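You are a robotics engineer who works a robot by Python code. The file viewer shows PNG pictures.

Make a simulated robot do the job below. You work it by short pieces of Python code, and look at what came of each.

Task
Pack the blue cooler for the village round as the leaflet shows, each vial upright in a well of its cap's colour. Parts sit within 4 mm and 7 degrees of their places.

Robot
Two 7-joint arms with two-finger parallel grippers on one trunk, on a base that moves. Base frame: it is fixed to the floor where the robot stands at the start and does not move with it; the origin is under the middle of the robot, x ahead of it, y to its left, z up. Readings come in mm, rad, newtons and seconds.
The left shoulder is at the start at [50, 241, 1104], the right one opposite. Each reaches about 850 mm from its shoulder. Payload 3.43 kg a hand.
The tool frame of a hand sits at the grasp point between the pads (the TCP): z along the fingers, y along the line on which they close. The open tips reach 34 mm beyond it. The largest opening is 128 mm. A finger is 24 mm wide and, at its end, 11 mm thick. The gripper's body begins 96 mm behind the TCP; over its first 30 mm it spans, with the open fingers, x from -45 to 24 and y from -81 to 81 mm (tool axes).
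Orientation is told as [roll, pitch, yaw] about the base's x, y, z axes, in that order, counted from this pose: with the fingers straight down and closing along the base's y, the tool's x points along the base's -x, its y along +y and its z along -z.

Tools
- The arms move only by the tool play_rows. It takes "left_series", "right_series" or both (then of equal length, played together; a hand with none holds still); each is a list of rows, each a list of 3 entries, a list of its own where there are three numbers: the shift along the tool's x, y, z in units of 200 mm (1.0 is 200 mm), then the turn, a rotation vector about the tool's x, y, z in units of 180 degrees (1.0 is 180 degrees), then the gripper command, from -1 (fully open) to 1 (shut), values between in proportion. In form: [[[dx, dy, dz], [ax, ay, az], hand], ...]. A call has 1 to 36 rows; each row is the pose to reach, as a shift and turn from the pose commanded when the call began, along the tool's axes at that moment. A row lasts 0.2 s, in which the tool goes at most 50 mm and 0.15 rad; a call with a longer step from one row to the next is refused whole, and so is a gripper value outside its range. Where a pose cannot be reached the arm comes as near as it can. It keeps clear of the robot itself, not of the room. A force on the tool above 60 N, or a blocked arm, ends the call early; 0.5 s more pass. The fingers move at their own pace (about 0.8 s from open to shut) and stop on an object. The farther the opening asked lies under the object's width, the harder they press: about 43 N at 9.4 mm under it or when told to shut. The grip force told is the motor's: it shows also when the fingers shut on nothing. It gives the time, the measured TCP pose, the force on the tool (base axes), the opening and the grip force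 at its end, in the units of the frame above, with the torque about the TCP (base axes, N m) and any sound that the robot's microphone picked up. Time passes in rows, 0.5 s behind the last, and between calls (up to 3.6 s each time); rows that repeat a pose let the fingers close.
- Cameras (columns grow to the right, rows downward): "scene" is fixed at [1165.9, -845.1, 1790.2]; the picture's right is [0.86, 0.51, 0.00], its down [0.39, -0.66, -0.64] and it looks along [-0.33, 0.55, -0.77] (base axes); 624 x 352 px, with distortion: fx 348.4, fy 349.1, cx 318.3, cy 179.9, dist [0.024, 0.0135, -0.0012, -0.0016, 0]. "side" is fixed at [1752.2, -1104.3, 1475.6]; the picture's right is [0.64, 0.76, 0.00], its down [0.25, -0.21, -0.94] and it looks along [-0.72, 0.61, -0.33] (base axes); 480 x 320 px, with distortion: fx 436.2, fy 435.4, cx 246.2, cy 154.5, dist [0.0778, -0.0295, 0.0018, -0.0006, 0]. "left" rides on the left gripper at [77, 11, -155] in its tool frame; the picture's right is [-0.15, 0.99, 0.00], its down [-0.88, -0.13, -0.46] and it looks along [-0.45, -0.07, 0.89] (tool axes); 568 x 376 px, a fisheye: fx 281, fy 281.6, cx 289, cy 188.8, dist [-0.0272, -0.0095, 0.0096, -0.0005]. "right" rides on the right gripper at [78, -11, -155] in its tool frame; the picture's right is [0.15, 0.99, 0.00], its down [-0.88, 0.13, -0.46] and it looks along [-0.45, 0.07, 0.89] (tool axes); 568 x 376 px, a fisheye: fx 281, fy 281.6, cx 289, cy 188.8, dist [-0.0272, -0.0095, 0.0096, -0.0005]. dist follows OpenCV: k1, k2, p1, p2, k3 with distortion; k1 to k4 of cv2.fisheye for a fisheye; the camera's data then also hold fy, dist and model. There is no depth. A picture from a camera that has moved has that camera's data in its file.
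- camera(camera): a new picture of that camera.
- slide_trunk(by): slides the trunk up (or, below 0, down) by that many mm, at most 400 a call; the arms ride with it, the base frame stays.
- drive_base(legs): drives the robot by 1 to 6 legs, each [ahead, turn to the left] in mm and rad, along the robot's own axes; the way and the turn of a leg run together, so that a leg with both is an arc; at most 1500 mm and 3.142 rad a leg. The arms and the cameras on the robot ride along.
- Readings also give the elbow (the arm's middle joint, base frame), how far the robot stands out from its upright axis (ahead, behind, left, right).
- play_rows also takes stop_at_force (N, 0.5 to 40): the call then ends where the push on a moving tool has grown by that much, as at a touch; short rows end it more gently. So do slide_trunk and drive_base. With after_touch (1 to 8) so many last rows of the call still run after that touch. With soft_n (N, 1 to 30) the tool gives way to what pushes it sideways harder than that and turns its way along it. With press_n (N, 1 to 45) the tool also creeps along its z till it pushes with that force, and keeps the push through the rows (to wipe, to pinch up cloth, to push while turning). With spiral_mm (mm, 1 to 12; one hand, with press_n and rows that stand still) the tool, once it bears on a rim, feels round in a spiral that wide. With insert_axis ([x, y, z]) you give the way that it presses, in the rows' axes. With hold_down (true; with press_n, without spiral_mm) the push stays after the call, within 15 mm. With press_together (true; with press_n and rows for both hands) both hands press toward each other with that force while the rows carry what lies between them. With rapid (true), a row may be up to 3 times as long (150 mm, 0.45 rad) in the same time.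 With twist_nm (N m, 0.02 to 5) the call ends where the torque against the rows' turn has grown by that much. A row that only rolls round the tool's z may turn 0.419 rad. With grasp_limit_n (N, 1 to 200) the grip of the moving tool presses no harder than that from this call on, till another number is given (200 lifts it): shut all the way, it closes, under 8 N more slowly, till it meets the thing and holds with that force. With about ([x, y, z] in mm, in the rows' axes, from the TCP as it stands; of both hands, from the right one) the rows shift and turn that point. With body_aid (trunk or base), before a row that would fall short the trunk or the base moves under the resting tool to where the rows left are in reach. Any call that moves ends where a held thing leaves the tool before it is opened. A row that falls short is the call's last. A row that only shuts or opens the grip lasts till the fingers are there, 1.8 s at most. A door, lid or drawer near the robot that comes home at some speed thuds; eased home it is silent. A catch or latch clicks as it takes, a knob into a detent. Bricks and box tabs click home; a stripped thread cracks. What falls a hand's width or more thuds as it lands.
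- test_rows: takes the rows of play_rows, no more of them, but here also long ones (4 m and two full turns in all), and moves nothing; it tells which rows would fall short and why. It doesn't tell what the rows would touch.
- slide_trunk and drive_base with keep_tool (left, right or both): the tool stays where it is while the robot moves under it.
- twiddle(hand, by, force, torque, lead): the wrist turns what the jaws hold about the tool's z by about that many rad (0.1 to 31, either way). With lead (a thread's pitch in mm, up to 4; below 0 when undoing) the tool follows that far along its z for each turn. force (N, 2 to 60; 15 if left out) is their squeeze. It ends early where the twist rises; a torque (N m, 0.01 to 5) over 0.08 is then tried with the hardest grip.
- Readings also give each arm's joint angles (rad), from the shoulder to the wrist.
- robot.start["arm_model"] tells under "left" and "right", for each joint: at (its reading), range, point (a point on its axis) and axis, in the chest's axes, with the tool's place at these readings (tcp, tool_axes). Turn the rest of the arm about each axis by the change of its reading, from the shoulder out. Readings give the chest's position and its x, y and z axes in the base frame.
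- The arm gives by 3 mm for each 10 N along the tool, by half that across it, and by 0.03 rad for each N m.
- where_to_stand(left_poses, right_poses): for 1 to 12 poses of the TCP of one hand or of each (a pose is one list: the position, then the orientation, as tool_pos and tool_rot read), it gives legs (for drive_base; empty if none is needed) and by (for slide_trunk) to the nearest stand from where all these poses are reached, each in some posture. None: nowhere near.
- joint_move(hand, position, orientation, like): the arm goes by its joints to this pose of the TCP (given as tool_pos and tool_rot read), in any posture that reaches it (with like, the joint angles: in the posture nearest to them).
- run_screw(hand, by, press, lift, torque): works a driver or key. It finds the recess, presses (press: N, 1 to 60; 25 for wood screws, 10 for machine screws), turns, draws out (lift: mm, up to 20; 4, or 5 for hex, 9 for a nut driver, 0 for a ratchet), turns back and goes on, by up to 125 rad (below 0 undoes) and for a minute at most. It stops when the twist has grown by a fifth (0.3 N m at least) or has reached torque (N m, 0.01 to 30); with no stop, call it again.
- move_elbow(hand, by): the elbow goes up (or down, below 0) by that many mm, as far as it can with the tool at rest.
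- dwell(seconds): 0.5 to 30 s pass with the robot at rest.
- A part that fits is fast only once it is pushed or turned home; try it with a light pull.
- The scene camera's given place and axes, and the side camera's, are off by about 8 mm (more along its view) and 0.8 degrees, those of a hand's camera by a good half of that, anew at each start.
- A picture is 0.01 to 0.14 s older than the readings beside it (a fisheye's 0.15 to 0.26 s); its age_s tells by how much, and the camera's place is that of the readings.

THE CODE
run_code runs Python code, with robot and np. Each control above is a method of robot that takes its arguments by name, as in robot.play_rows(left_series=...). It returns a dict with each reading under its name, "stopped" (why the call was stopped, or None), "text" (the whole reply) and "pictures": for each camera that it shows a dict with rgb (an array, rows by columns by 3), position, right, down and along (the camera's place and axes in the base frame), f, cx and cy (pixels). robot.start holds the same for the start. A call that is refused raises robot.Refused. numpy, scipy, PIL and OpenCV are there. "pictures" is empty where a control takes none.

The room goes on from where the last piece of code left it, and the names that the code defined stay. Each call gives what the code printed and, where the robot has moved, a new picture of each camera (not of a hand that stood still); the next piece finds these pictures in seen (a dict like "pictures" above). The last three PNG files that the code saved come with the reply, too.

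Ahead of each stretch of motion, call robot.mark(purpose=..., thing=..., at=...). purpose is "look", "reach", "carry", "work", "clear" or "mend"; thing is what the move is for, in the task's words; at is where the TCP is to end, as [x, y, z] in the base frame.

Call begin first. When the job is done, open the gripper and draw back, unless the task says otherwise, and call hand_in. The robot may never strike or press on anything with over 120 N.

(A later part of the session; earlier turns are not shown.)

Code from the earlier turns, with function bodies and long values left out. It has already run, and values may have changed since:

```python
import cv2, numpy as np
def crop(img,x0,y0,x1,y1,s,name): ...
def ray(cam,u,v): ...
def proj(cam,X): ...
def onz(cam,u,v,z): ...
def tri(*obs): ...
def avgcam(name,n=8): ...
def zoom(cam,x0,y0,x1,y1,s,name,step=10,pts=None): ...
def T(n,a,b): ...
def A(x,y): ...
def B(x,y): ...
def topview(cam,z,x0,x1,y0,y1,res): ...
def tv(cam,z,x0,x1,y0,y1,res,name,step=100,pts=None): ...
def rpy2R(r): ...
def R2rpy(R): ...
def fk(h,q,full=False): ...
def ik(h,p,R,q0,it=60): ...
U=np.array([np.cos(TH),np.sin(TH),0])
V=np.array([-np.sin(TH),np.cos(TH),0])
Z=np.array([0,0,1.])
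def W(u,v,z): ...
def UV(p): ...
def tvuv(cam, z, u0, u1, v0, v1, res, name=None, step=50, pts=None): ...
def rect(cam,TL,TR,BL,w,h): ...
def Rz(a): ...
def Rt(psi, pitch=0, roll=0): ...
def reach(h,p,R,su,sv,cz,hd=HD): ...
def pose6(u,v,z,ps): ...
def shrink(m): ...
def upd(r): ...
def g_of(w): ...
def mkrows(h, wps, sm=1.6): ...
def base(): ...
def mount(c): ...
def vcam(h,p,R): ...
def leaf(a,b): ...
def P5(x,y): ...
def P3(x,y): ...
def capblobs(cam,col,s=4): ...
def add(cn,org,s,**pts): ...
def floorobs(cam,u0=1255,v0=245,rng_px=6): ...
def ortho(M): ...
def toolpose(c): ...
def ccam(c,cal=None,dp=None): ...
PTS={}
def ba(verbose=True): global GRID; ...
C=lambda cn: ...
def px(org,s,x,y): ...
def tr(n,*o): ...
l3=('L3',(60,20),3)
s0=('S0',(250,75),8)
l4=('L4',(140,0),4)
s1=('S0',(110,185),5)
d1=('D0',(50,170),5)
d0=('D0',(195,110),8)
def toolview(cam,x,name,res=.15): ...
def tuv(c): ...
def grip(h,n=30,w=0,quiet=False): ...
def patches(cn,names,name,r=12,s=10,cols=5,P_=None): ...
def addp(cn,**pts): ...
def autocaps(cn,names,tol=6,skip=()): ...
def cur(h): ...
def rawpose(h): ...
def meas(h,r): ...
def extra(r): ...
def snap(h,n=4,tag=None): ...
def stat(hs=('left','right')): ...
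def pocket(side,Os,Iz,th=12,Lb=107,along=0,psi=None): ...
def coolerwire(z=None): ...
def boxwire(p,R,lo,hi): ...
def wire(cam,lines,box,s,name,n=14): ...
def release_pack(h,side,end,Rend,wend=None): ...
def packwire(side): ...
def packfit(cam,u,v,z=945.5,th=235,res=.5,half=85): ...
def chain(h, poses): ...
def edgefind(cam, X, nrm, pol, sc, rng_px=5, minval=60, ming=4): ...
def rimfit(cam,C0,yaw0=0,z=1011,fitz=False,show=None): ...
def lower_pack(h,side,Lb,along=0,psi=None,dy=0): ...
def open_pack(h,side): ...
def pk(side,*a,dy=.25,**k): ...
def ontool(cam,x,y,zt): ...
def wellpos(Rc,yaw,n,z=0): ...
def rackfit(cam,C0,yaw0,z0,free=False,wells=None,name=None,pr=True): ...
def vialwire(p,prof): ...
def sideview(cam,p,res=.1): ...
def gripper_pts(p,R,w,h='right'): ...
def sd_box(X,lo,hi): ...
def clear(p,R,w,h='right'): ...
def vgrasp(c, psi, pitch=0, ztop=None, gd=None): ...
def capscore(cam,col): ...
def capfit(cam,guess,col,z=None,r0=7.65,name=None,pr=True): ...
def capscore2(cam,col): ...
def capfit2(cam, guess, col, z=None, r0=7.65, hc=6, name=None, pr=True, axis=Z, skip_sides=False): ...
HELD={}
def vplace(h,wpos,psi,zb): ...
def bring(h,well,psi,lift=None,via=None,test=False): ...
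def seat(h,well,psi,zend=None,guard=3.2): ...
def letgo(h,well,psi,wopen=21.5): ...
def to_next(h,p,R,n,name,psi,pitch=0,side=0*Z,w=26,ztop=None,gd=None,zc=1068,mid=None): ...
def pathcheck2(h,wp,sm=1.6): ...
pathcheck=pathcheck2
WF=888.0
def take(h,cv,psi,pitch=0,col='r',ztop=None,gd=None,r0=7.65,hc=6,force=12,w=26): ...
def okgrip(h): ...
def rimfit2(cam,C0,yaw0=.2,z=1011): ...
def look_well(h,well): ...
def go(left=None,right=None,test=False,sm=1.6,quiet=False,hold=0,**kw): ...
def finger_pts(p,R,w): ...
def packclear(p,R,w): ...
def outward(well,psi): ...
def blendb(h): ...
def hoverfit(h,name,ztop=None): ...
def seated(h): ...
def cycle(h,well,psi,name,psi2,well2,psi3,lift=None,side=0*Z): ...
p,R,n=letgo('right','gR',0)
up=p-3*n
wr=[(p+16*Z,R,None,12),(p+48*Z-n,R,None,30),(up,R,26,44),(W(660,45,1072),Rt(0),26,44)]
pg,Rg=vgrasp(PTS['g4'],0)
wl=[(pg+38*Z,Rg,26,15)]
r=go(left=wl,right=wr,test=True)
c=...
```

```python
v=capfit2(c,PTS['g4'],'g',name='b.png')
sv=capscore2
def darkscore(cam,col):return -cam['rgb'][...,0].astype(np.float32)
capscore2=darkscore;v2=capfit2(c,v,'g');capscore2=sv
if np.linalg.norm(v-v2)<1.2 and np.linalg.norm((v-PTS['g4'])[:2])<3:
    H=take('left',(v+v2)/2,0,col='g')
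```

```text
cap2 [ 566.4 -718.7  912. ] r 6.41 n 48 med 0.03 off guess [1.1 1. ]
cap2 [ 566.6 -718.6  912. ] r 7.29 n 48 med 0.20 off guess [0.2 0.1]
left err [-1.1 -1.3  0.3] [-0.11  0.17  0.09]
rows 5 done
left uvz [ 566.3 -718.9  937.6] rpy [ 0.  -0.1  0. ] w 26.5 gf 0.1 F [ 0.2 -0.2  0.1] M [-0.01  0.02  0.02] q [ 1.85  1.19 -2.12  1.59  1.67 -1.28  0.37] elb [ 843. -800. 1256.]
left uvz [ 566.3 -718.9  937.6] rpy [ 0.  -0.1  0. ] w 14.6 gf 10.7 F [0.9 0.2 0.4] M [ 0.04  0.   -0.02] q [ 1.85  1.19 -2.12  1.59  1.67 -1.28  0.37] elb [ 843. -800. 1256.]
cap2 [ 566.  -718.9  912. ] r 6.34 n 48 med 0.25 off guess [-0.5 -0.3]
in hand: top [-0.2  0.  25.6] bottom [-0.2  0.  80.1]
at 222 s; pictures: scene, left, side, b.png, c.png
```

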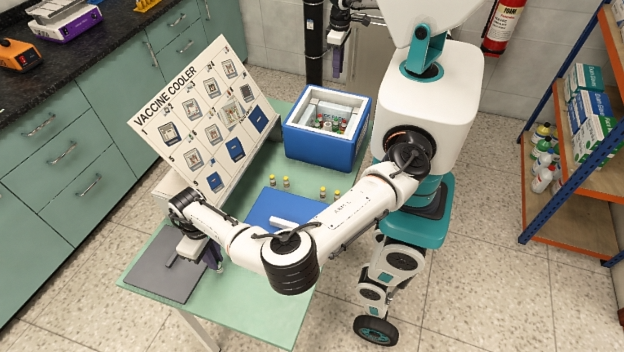

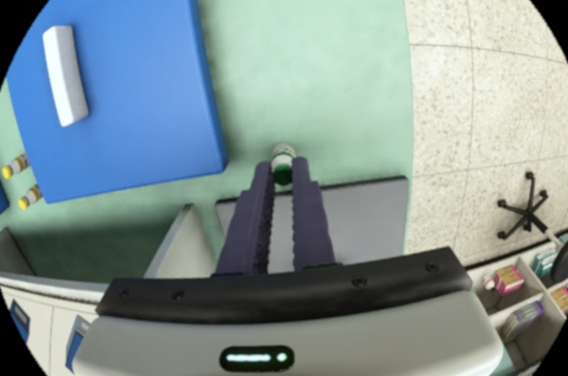

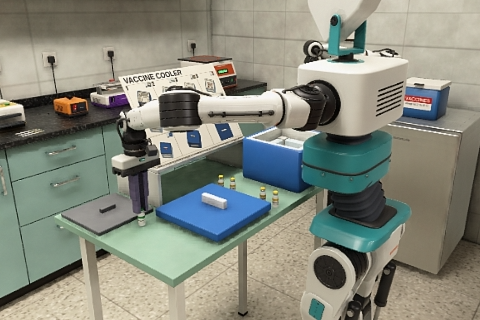

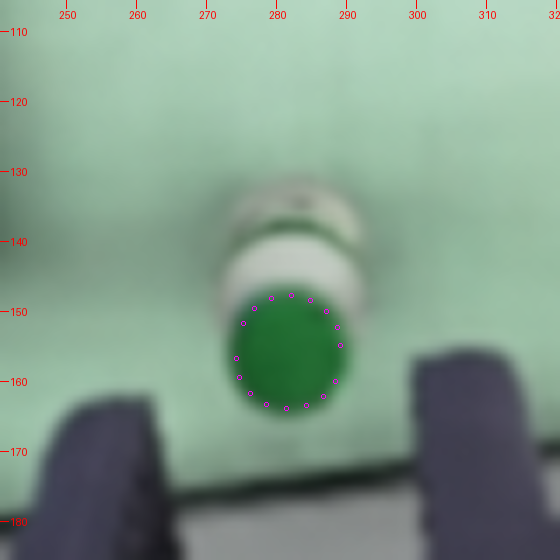

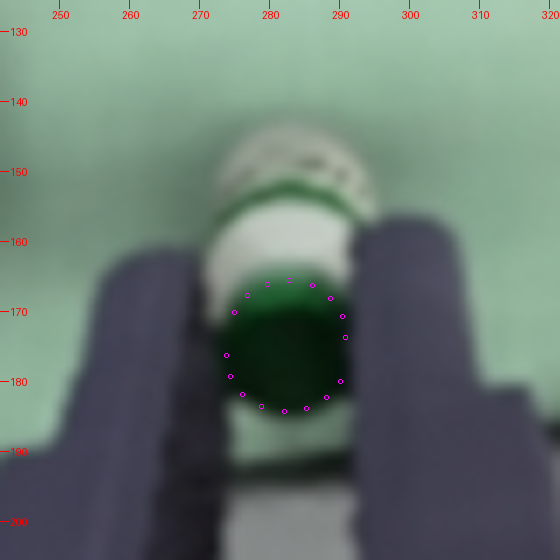

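```python
bring('left','gL',0,lift=70*U+170*V)
```

```text
clear {'body': (30, 'leaf', 0), 'cam': (143, 'cooler', 19), 'wrist': (59, 'leaf', 0), 'fing': (55, 'shelf', 3)}
test rows 20 every row is in reach
left err [-0.2 -0.1  0.3] [-0.02 -0.05  0.01]
rows 20 done
left uvz [ 670.5 -178.3 1020.2] rpy [ 0. -0.  0.] w 14.6 gf 10.5 F [-0.2  0.  -0.9] M [-0.05 -0.    0.02] q [ 1.96 -0.12 -1.87  1.57  1.99 -1.25  1.57] elb [ 691. -467. 1344.]
rim2: centre [ 686.2 -132. ] yaw 0.14 dz -0.1 n 212
rack: centre [ 684.6 -131.5] yaw -0.21 dz 0.0 pitch 31.00 ro 13.9 ri 10.4 n 107 med 0.25
by wells [ 668.9 -177.9] by rim [ 669.3 -178.9]
well [ 669.  -178.2] vial bottom [ 670.2 -178.4  940.2]
at 226 s; pictures: scene, left, side, a.png
```

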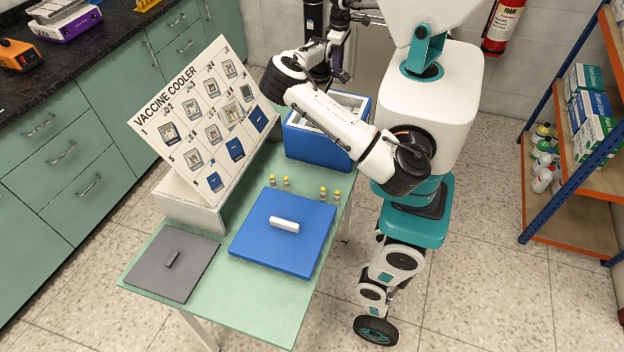

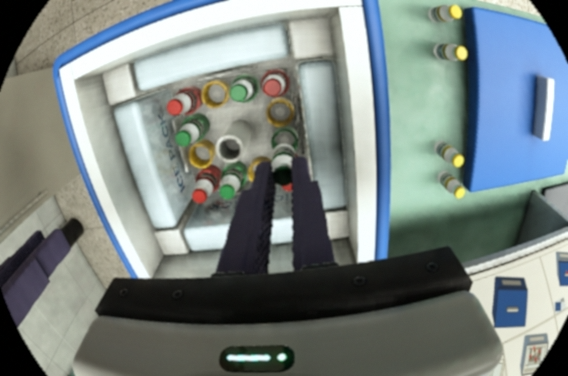

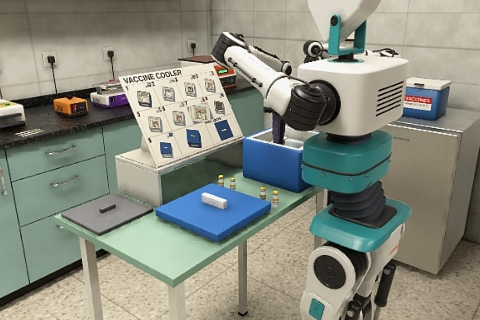

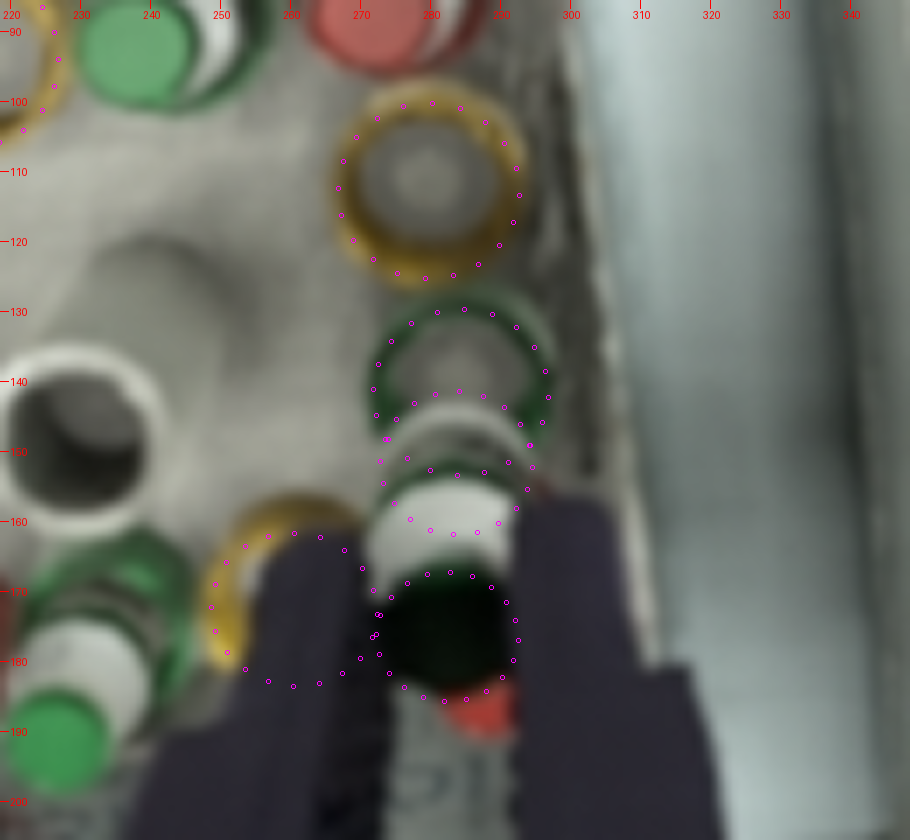

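```python
HELD['left']['target']=W(669.5,-178.1,0)
r=seat('left','gL',0,zend=WF-2.5);print(seated('left'))
```

```text
left err [ 0.  -1.2  3.1] [-0.08 -0.05  0.01]
rows 13 stopped
  > stopped in row 11 (left hand): the force on the tool changed by as much as was asked; the commanded pose now lies on the row's line, as far along as the tool got
left uvz [ 669.8 -179.2  968.7] rpy [0.1 0.  0. ] w 14.6 gf 10.6 F [ 0.  -0.3 -0.4] M [-0.01  0.    0.06] q [ 1.87 -0.14 -1.95  1.56  1.9  -1.17  1.59] elb [ 681. -459. 1317.]
vial bottom [ 669.6 -179.4  888.6]
rack: centre [ 684.7 -133.2] yaw 0.00 dz 0.0 pitch 31.00 ro 15.0 ri 10.4 n 90 med 0.26
True
at 229 s; pictures: scene, left, side, a.png
```

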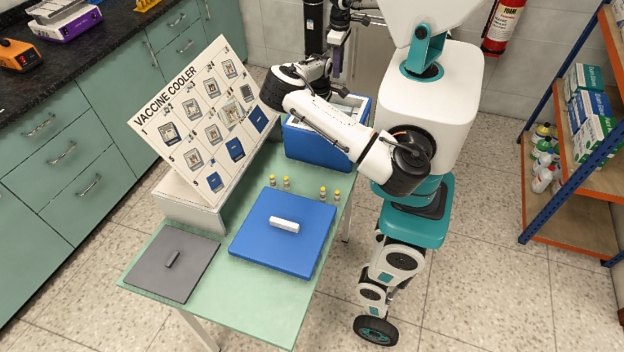

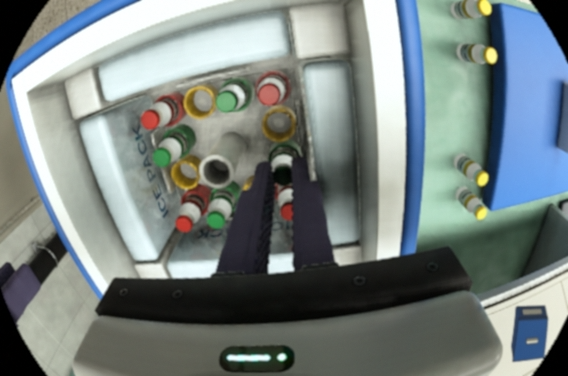

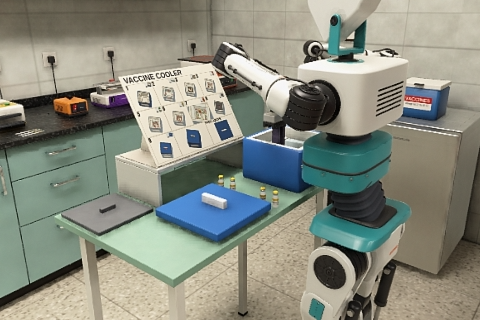

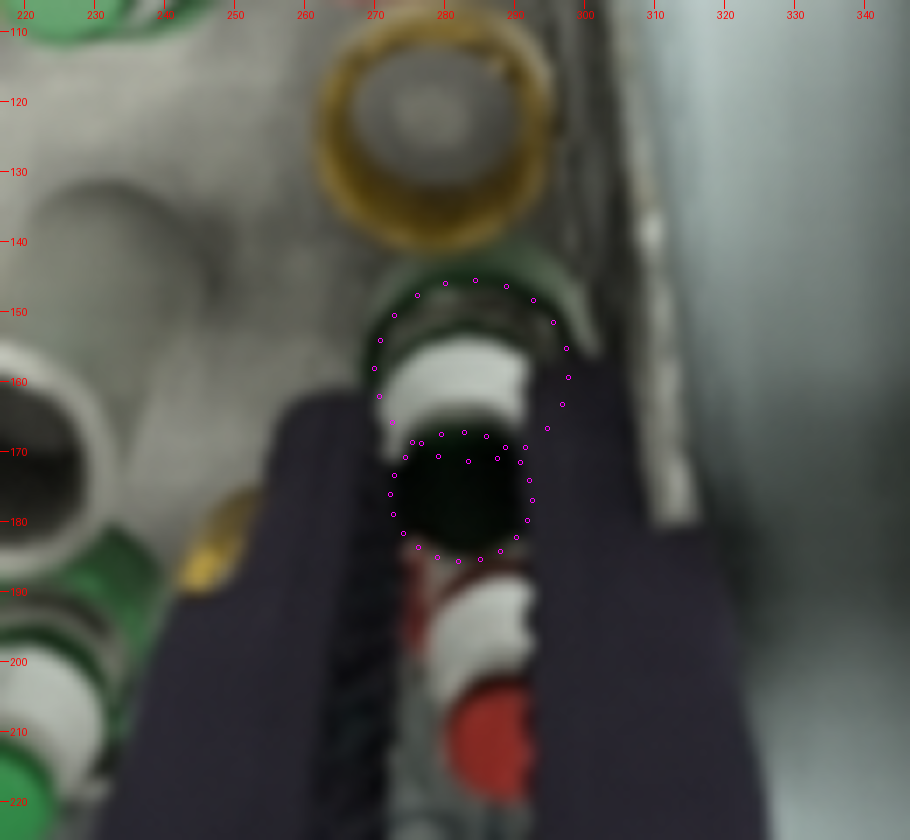

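```python
tvuv(C('L13'),866,310,560,-870,-620,.25,'a.png',20);tvuv(C('S0'),866,310,560,-870,-620,.25,'b.png',20);tvuv(C('L4'),890,540,840,-700,-390,.3,'c.png',20)
tr('pad corner NL',(*s1,372,594),(*d1,247,319));tr('pad corner FL',(*s1,65,481),(*d1,57,222));tr('pad handle L top',(*s1,288,402),(*d1,254,198));tr('pad handle R top',(*s1,338,332),(*d1,323,176))
tr('lid NL top',(*s1,999,466),(*d1,839,322),(*l4,276,150));tr('lid FR top',(*s0,120,890),(*d0,138,585),(*l3,676,408));tr('lid NR top',(*s0,694,1054),(*d0,607,742),(*l3,617,71))
tr('lid handle near',(*s1,938,206),(*d1,873,153),(*l3,822,158));tr('lid handle far',(*s1,804,163),(*d1,768,117),(*l3,838,289))
```

```text
pad corner NL [ 529.6 -834.2  868.7] [0.4, 0.4]
pad corner FL [ 339.2 -835.1  868.8] [0.3, 0.3]
pad handle L top [ 433.2 -762.5  884.6] [1.0, 1.0]
pad handle R top [ 431.7 -714.8  880.3] [0.2, 0.2]
lid NL top [ 816.  -669.2  891.6] [1.1, 1.3, 1.4]
lid FR top [ 570.  -424.8  893.4] [0.4, 0.7, 0.4]
lid NR top [ 814.3 -424.2  892.5] [0.5, 0.4, 0.3]
lid handle near [ 735.5 -547.2  922.1] [1.4, 0.6, 1.9]
lid handle far [ 648.8 -546.4  921.2] [1.0, 0.6, 0.7]
at 229 s; pictures: a.png, b.png, c.png
```

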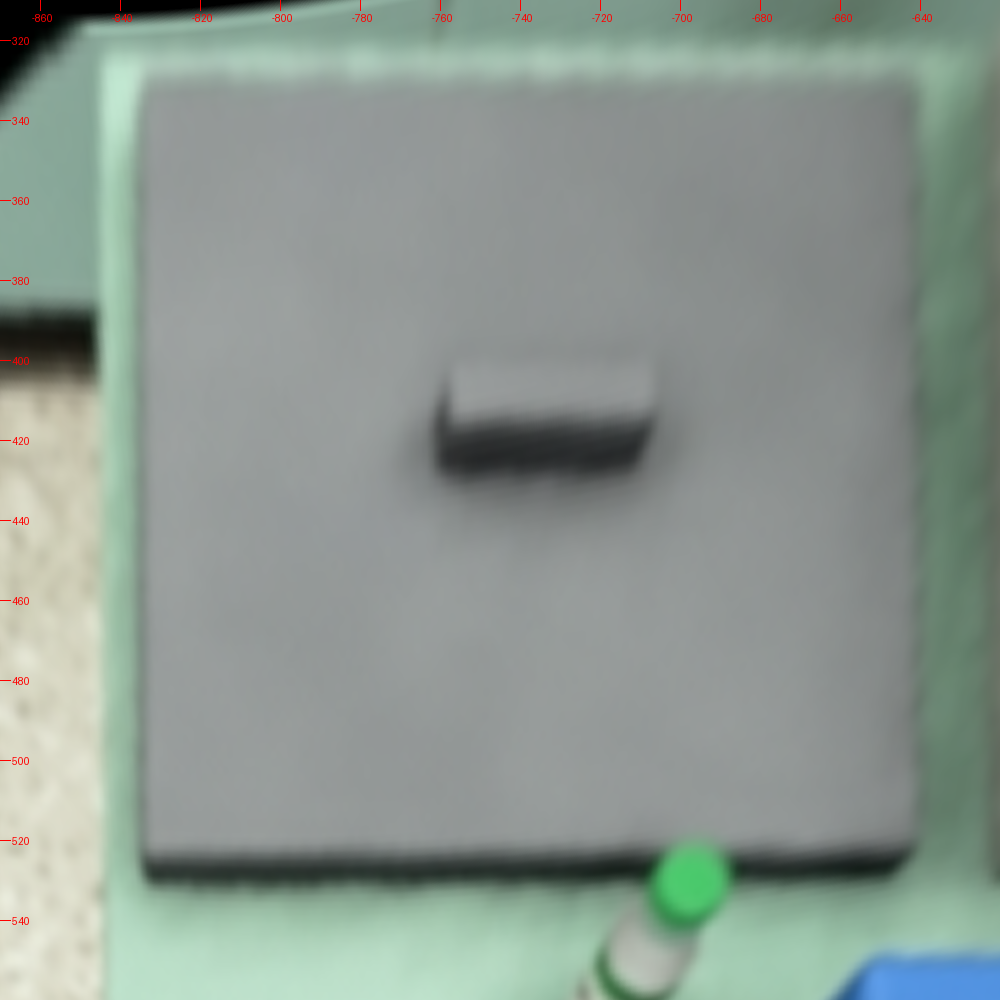

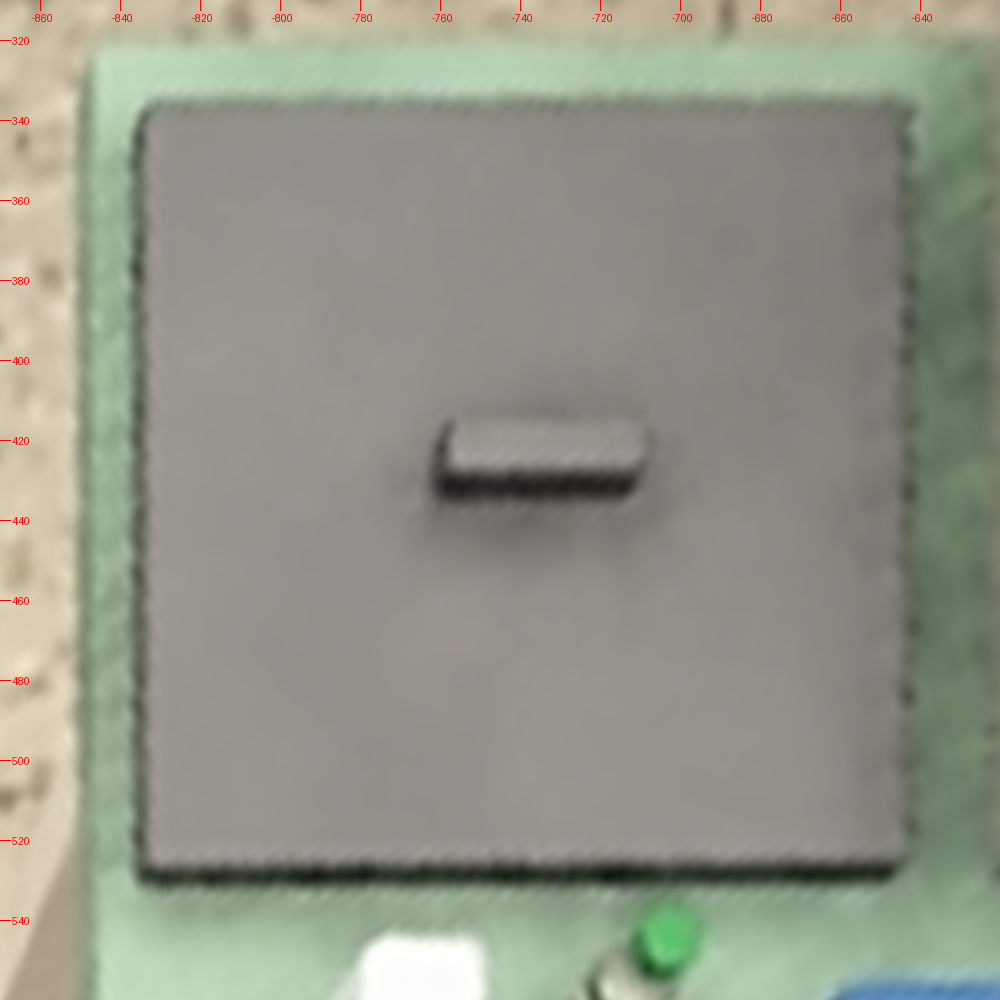

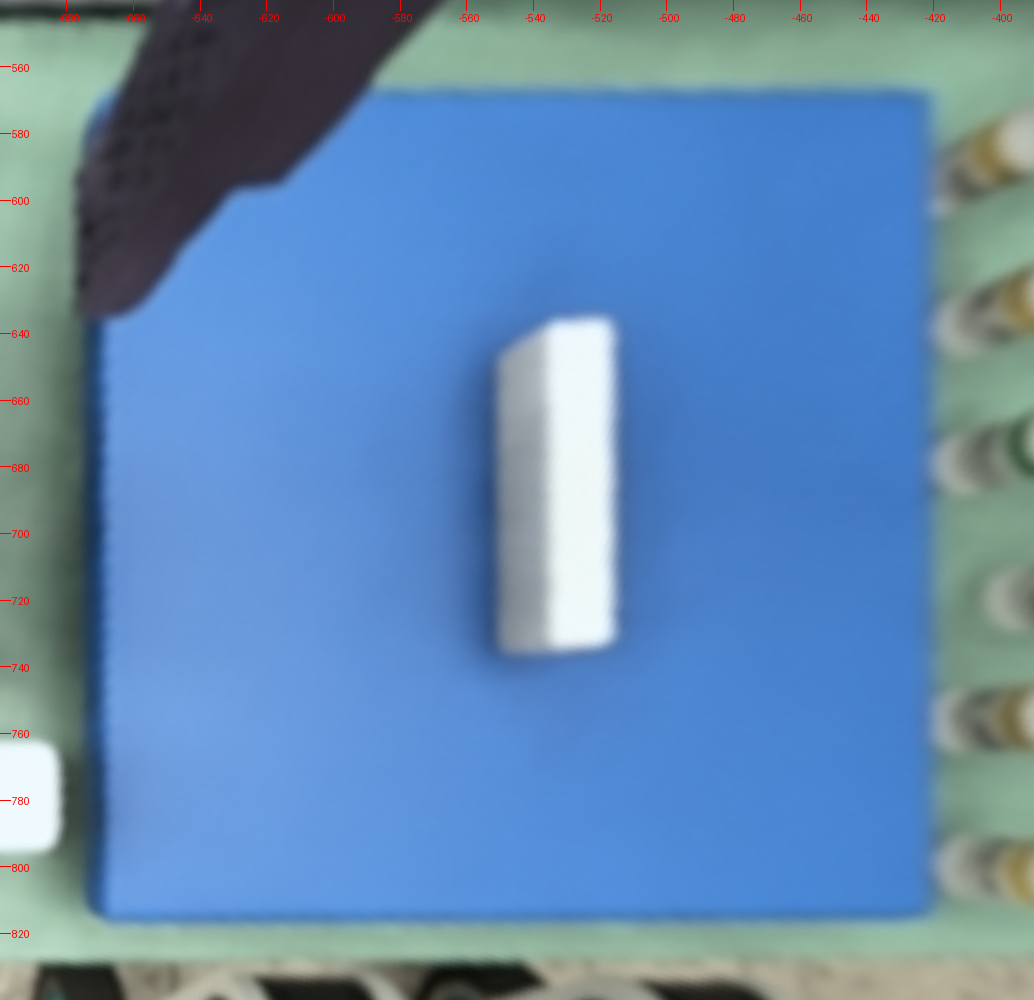

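```python
p,R,n=letgo('left','gL',0)
up=p-3*n;up[2]=1066
wl=[(p+16*Z,R,None,12),(p+48*Z-n,R,None,30),(up,R,28,44),(W(640,-640,1072),Rt(-20),28,46),(W(520,-745,1050),Rt(-65),28,46),(W(431,-745,1010),Rt(-90),28,36)]
pg,Rg=vgrasp(PTS['y1'],0);pr0,Rr0=cur('right');top=pg.copy();top[2]=1070
wr=[(pr0,Rr0,26,44,9),(W(640,-250,1072),Rg,26,40),(top,Rg,26,40),(pg+38*Z,Rg,26,32)]
m1=pathcheck('left',wl);m2=pathcheck('right',wr)
rl,_=mkrows('left',wl);rr,_=mkrows('right',wr);pl0,Rl0=cur('left');nn=max(len(rl),len(rr))
print([int(np.linalg.norm(pl0+Rl0@np.array(rl[min(i,len(rl)-1)][0])*200-pr0-Rr0@np.array(rr[min(i,len(rr)-1)][0])*200)) for i in range(nn)])
r=go(left=wl,right=wr,test=True)
```

```text
left uvz [ 669.8 -177.1  968.7] rpy [ 0.1 -0.   0. ] w 21.5 gf 0.0 F [ 0.1  1.1 -0.8] M [-0.02 -0.03 -0.01] q [ 1.87 -0.14 -1.94  1.56  1.9  -1.18  1.59] elb [ 682. -456. 1316.]
clear {'body': (56, 'cooler', 0), 'cam': (95, 'cooler', 0), 'wrist': (52, 'leaf', 24), 'fing': (21, 'cooler', 5)}
clear {'body': (52, 'leaf', 24), 'cam': (137, 'cooler', 24), 'wrist': (59, 'leaf', 24), 'fing': (25, 'cooler', 10)}
[243, 239, 230, 223, 242, 285, 330, 375, 420, 454, 464, 469, 475, 480, 478, 461, 441, 422, 404, 386, 368, 364, 371, 381, 384]
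test rows 25 every row is in reach
at 230 s; pictures: scene, left, side
```

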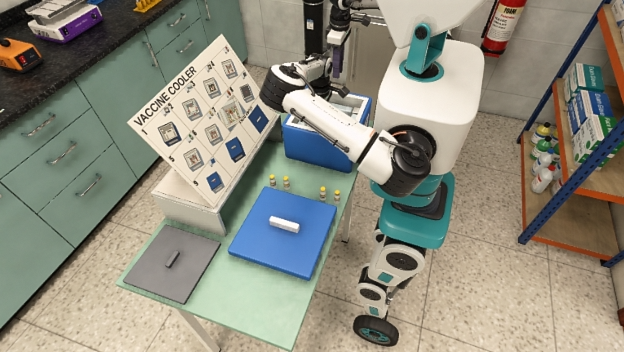

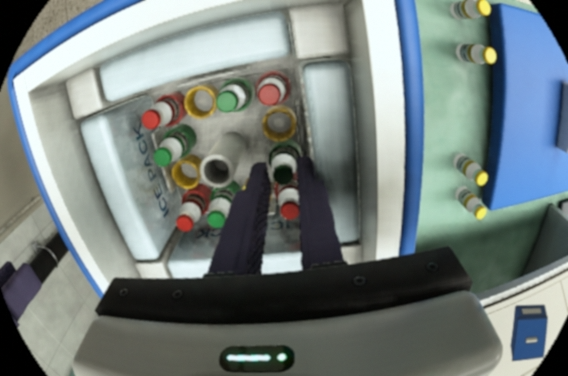

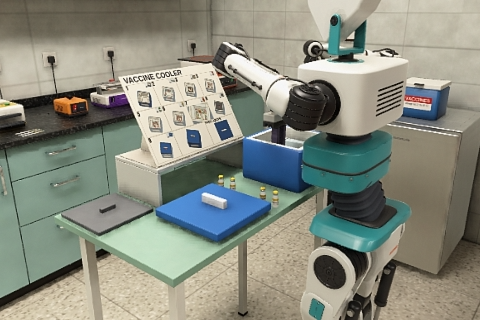

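```python
robot.mark(purpose='reach',thing='yellow vial (left hand on to the grey pad)',at=list(map(float,pg)))
go(left=wl,right=wr)
L20=snap('left',6,'L20')
c=ccam(snap('right',4));a=capfit(c,PTS['y1'],'y');v=capfit2(c,a,'y',name='b.png')
tvuv(ccam(L20),867,310,560,-870,-620,.25,'a.png',20)
```

```text
left err [-1.3  1.4  0.8] [ 0.06 -0.17  0.01]
right err [-0.1 -0.7  0.4] [ 0.11  0.34 -0.02]
rows 25 done
left uvz [ 430.3 -744.2 1010.4] rpy [ -0.1  -0.  -90. ] w 27.8 gf 0.1 F [-0.1 -0.1 -0.1] M [-0.01 -0.03 -0.02] q [ 1.72  0.72 -1.9   0.69  1.82 -1.51 -1.62] elb [ 728. -712. 1261.]
right uvz [ 581.6 -393.   975.7] rpy [-0.1 -0.2 -0. ] w 25.5 gf 0.1 F [ 0.4 -0.9 -0.1] M [-0.02  0.02 -0.04] q [ 1.57 -0.17 -1.63  1.17 -1.56  1.52 -1.82] elb [ 677. -108. 1226.]
cap [ 582.8 -392.4  912. ] r 7.25 n 48 med 0.22 off guess [1.1 0.2]
cap2 [ 581.9 -392.2  912. ] r 7.27 n 48 med 0.23 off guess [-0.9  0.2]
at 236 s; pictures: scene, right, left, side, b.png, a.png
```

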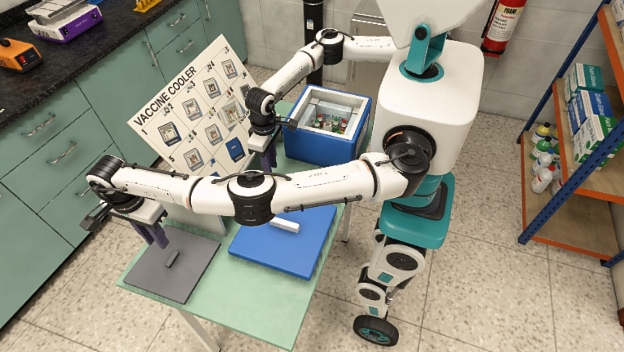

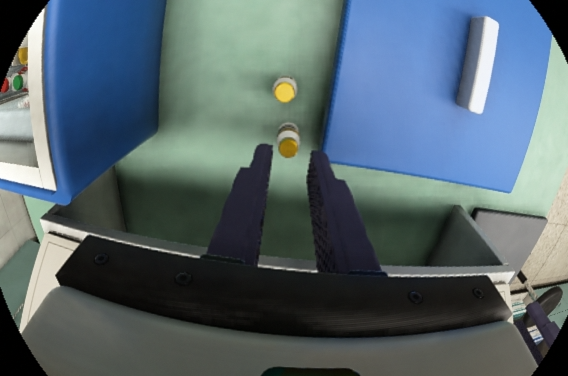

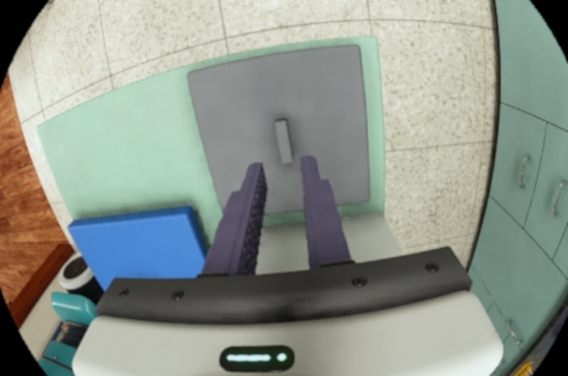

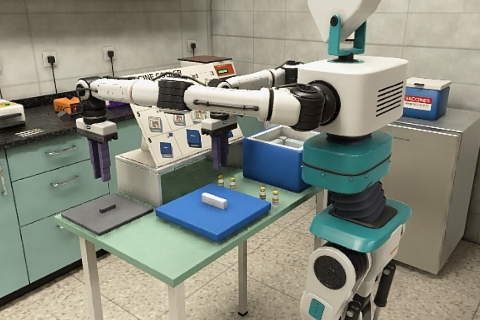

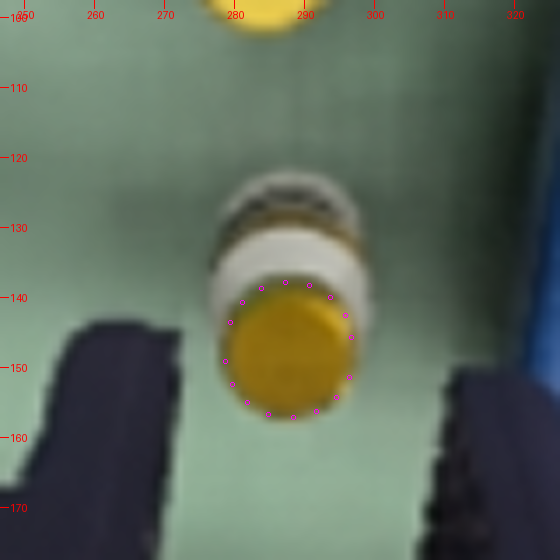

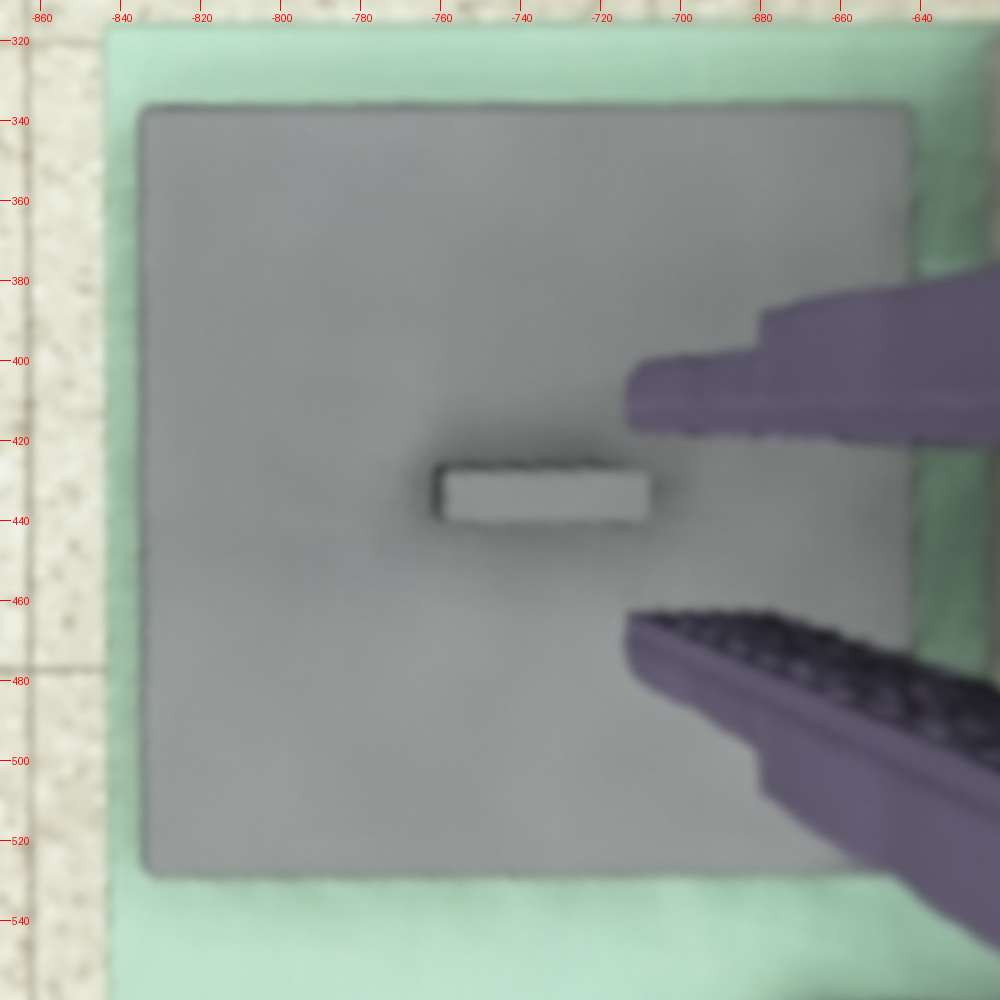

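```python
H=take('right',.35*a+.65*v,0,col='y')
if okgrip('right') and abs(H['b'][0])<2.5: blendb('right');bring('right','yL',0,lift=30*U+50*V)
```

```text
right err [ 0.7 -0.3  1.5] [0.11 0.34 0.09]
rows 5 done
right uvz [ 582.3 -391.8  937.8] rpy [-0.  -0.1  0. ] w 25.5 gf 0.0 F [ 0.3  0.9 -0.9] M [ 0.02 -0.    0.  ] q [ 1.5  -0.17 -1.68  1.16 -1.6   1.46 -1.82] elb [ 678. -110. 1212.]
right uvz [ 582.3 -391.8  937.8] rpy [-0.  -0.1  0. ] w 14.7 gf 11.7 F [-0.5 -0.1 -0.3] M [-0.02  0.01  0.01] q [ 1.5  -0.17 -1.68  1.16 -1.6   1.46 -1.82] elb [ 679. -108. 1210.]
cap2 [ 581.9 -392.3  912. ] r 6.79 n 44 med 0.23 off guess [-0.3 -0.1]
in hand: top [-0.4  0.6 25.8] bottom [-0.3  0.6 80.3]
clear {'body': (37, 'leaf', 0), 'cam': (116, 'cooler', 0), 'wrist': (44, 'leaf', 0), 'fing': (41, 'shelf', 0)}
test rows 14 every row is in reach
right err [-0.   0.5  0. ] [ 0.14 -0.05  0.12]
rows 14 done
right uvz [ 701.5 -177.3 1020.4] rpy [-0.1 -0.1  0.1] w 14.7 gf 12.5 F [0.3 0.  0.2] M [-0.02  0.    0.03] q [ 1.61  0.61 -1.52  2.21 -1.5   1.61 -1.55] elb [ 716.  122. 1244.]
rim2: centre [ 687.2 -134.2] yaw 0.23 dz -1.4 n 190
rack: centre [ 685.1 -133.5] yaw -0.14 dz -0.0 pitch 31.00 ro 14.5 ri 10.7 n 93 med 0.28
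by wells [ 700.5 -180.1] by rim [ 701.4 -181.1]
well [ 701.  -180.7] vial bottom [ 701.4 -177.9  941. ]
at 241 s; pictures: scene, right, side, c.png, a.png
```

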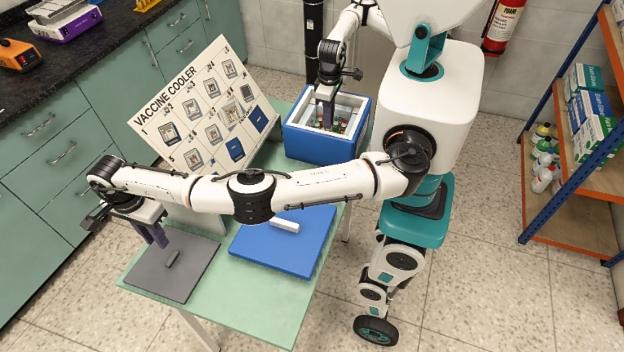

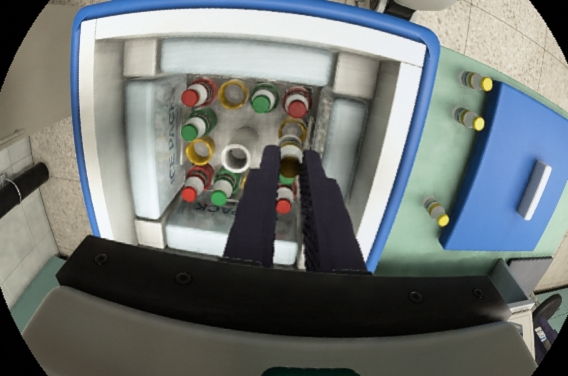

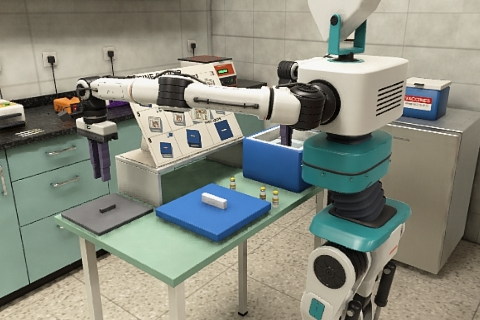

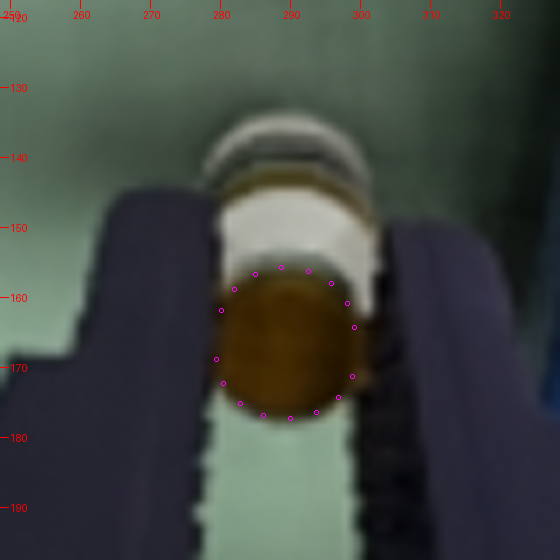

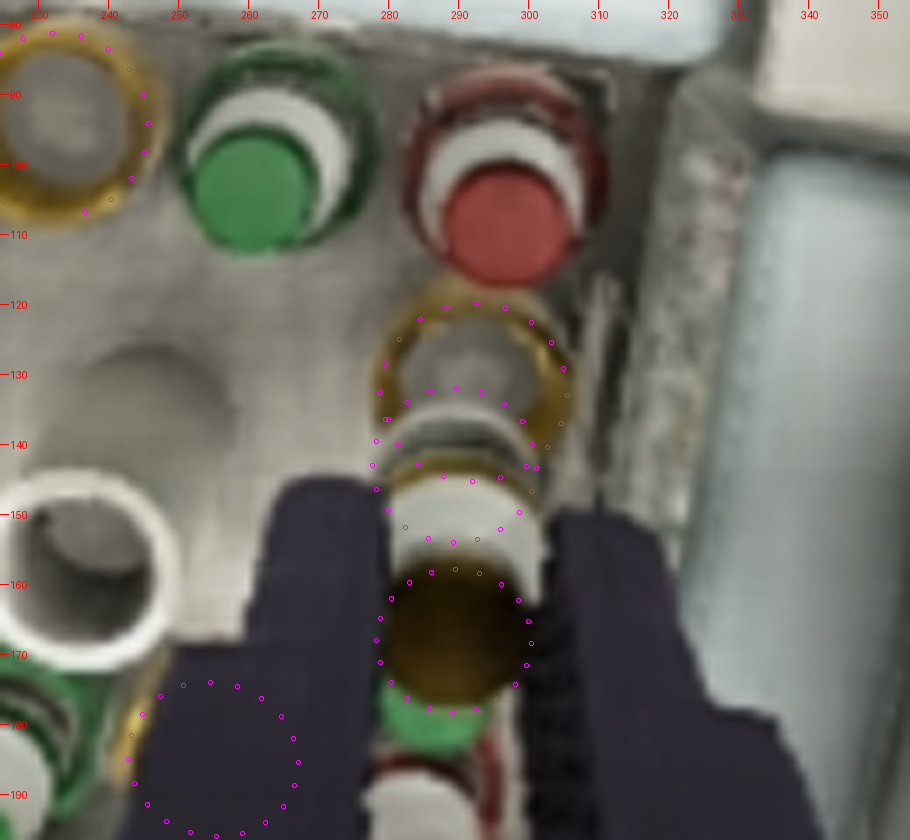

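```python
def seat(h,well,psi,zend=None,guard=3.2):
    H=HELD[h];t=H['target'];zend=WF-2.5 if zend is None else zend
    P_=lambda z:vplace(h,t,psi,z)
    r=go(**{h:[(*P_(930),None,10),(*P_(909),None,9),(*P_(WF+4),None,5),(*P_(zend),None,2)]},stop_at_force=guard,hold=2,sm=1.2)
    p,R=cur(h);print('vial bottom',UV(p+R@H['b']));return r
HELD['right']['target']=W(700.8,-180.5,0)
cycle('right','yL',0,'y2',0,'yR',0,lift=10*U+50*V)
```

```text
right err [ 1.  -0.8  4.4] [ 0.14 -0.05  0.12]
rows 14 stopped
  > stopped in row 11 (right hand): the force on the tool changed by as much as was asked; the commanded pose now lies on the row's line, as far along as the tool got
right uvz [ 702.  -180.7  970.3] rpy [-0.2 -0.1  0.1] w 14.7 gf 11.6 F [ 0.8 -0.4  0.4] M [ 0.    0.01 -0.02] q [ 1.51  0.6  -1.6   2.2  -1.65  1.55 -1.55] elb [ 714.  120. 1218.]
vial bottom [ 701.9 -181.1  889.9]
right uvz [ 701.5 -178.8  970.3] rpy [-0.1 -0.1  0.1] w 22.1 gf 0.0 F [-0.5  0.2 -0.8] M [-0.02 -0.01 -0.02] q [ 1.51  0.6  -1.6   2.2  -1.65  1.55 -1.55] elb [ 717.  123. 1216.]
clear {'body': (57, 'cooler', 0), 'cam': (96, 'cooler', 0), 'wrist': (98, 'leaf', 13), 'fing': (22, 'cooler', 5)}
test rows 14 every row is in reach
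right err [0.5 0.6 0.3] [-0.   -0.    0.09]
rows 14 done
right uvz [ 627.2 -383.1  975.7] rpy [0. 0. 0.] w 25.6 gf 0.0 F [-0.7  0.2 -0.2] M [-0.02  0.   -0.01] q [ 1.56 -0.09 -1.62  1.4  -1.58  1.52 -1.66] elb [ 673.  -86. 1230.]
cap [ 628.2 -384.2  912. ] r 7.39 n 48 med 0.21 off guess [ 1.3 -0.7]
cap2 [ 627.5 -383.6  912. ] r 7.18 n 48 med 0.24 off guess [-0.7  0.6]
right err [-1.5  1.1 -0.3] [-0.    0.    0.09]
rows 5 done
right uvz [ 627.5 -383.   937.4] rpy [0. 0. 0.] w 25.6 gf 0.0 F [ 0.1 -0.3 -0.2] M [-0.04  0.02 -0.01] q [ 1.5  -0.1  -1.67  1.38 -1.63  1.46 -1.66] elb [ 676.  -90. 1206.]
right uvz [ 627.5 -383.   937.4] rpy [0. 0. 0.] w 14.3 gf 11.2 F [1.3 0.2 0.5] M [-0.02 -0.01 -0.01] q [ 1.5  -0.1  -1.67  1.38 -1.63  1.46 -1.66] elb [ 676.  -90. 1206.]
cap2 [ 628.6 -383.8  912. ] r 7.07 n 48 med 0.25 off guess [0.8 0. ]
in hand: top [ 1.1  0.8 25.4] bottom [ 1.1  0.8 79.9]
clear {'body': (52, 'cooler', 0), 'cam': (109, 'cooler', 0), 'wrist': (82, 'leaf', 0), 'fing': (64, 'cooler', 6)}
test rows 15 every row is in reach
right err [2.  1.7 0.4] [-0.06 -0.   -0.05]
rows 15 done
right uvz [ 670.5  -86.7 1020.4] rpy [ 0. -0.  0.] w 14.3 gf 11.3 F [ 0.3 -0.7 -0.7] M [0.01 0.03 0.01] q [ 1.55  0.91 -1.46  2.2  -1.53  1.65 -1.86] elb [ 776.  194. 1231.]
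rim2: centre [ 688.4 -132.5] yaw 0.23 dz -0.1 n 178
rack: centre [ 686.8 -132.3] yaw -0.07 dz -0.0 pitch 31.00 ro 14.4 ri 10.3 n 84 med 0.23
by wells [671.3 -85.7] by rim [671.4 -86.5]
well [671.4 -86.2] vial bottom [671.2 -87.4 940.3]
at 256 s; pictures: scene, right, side, b.png, c.png, a.png
```

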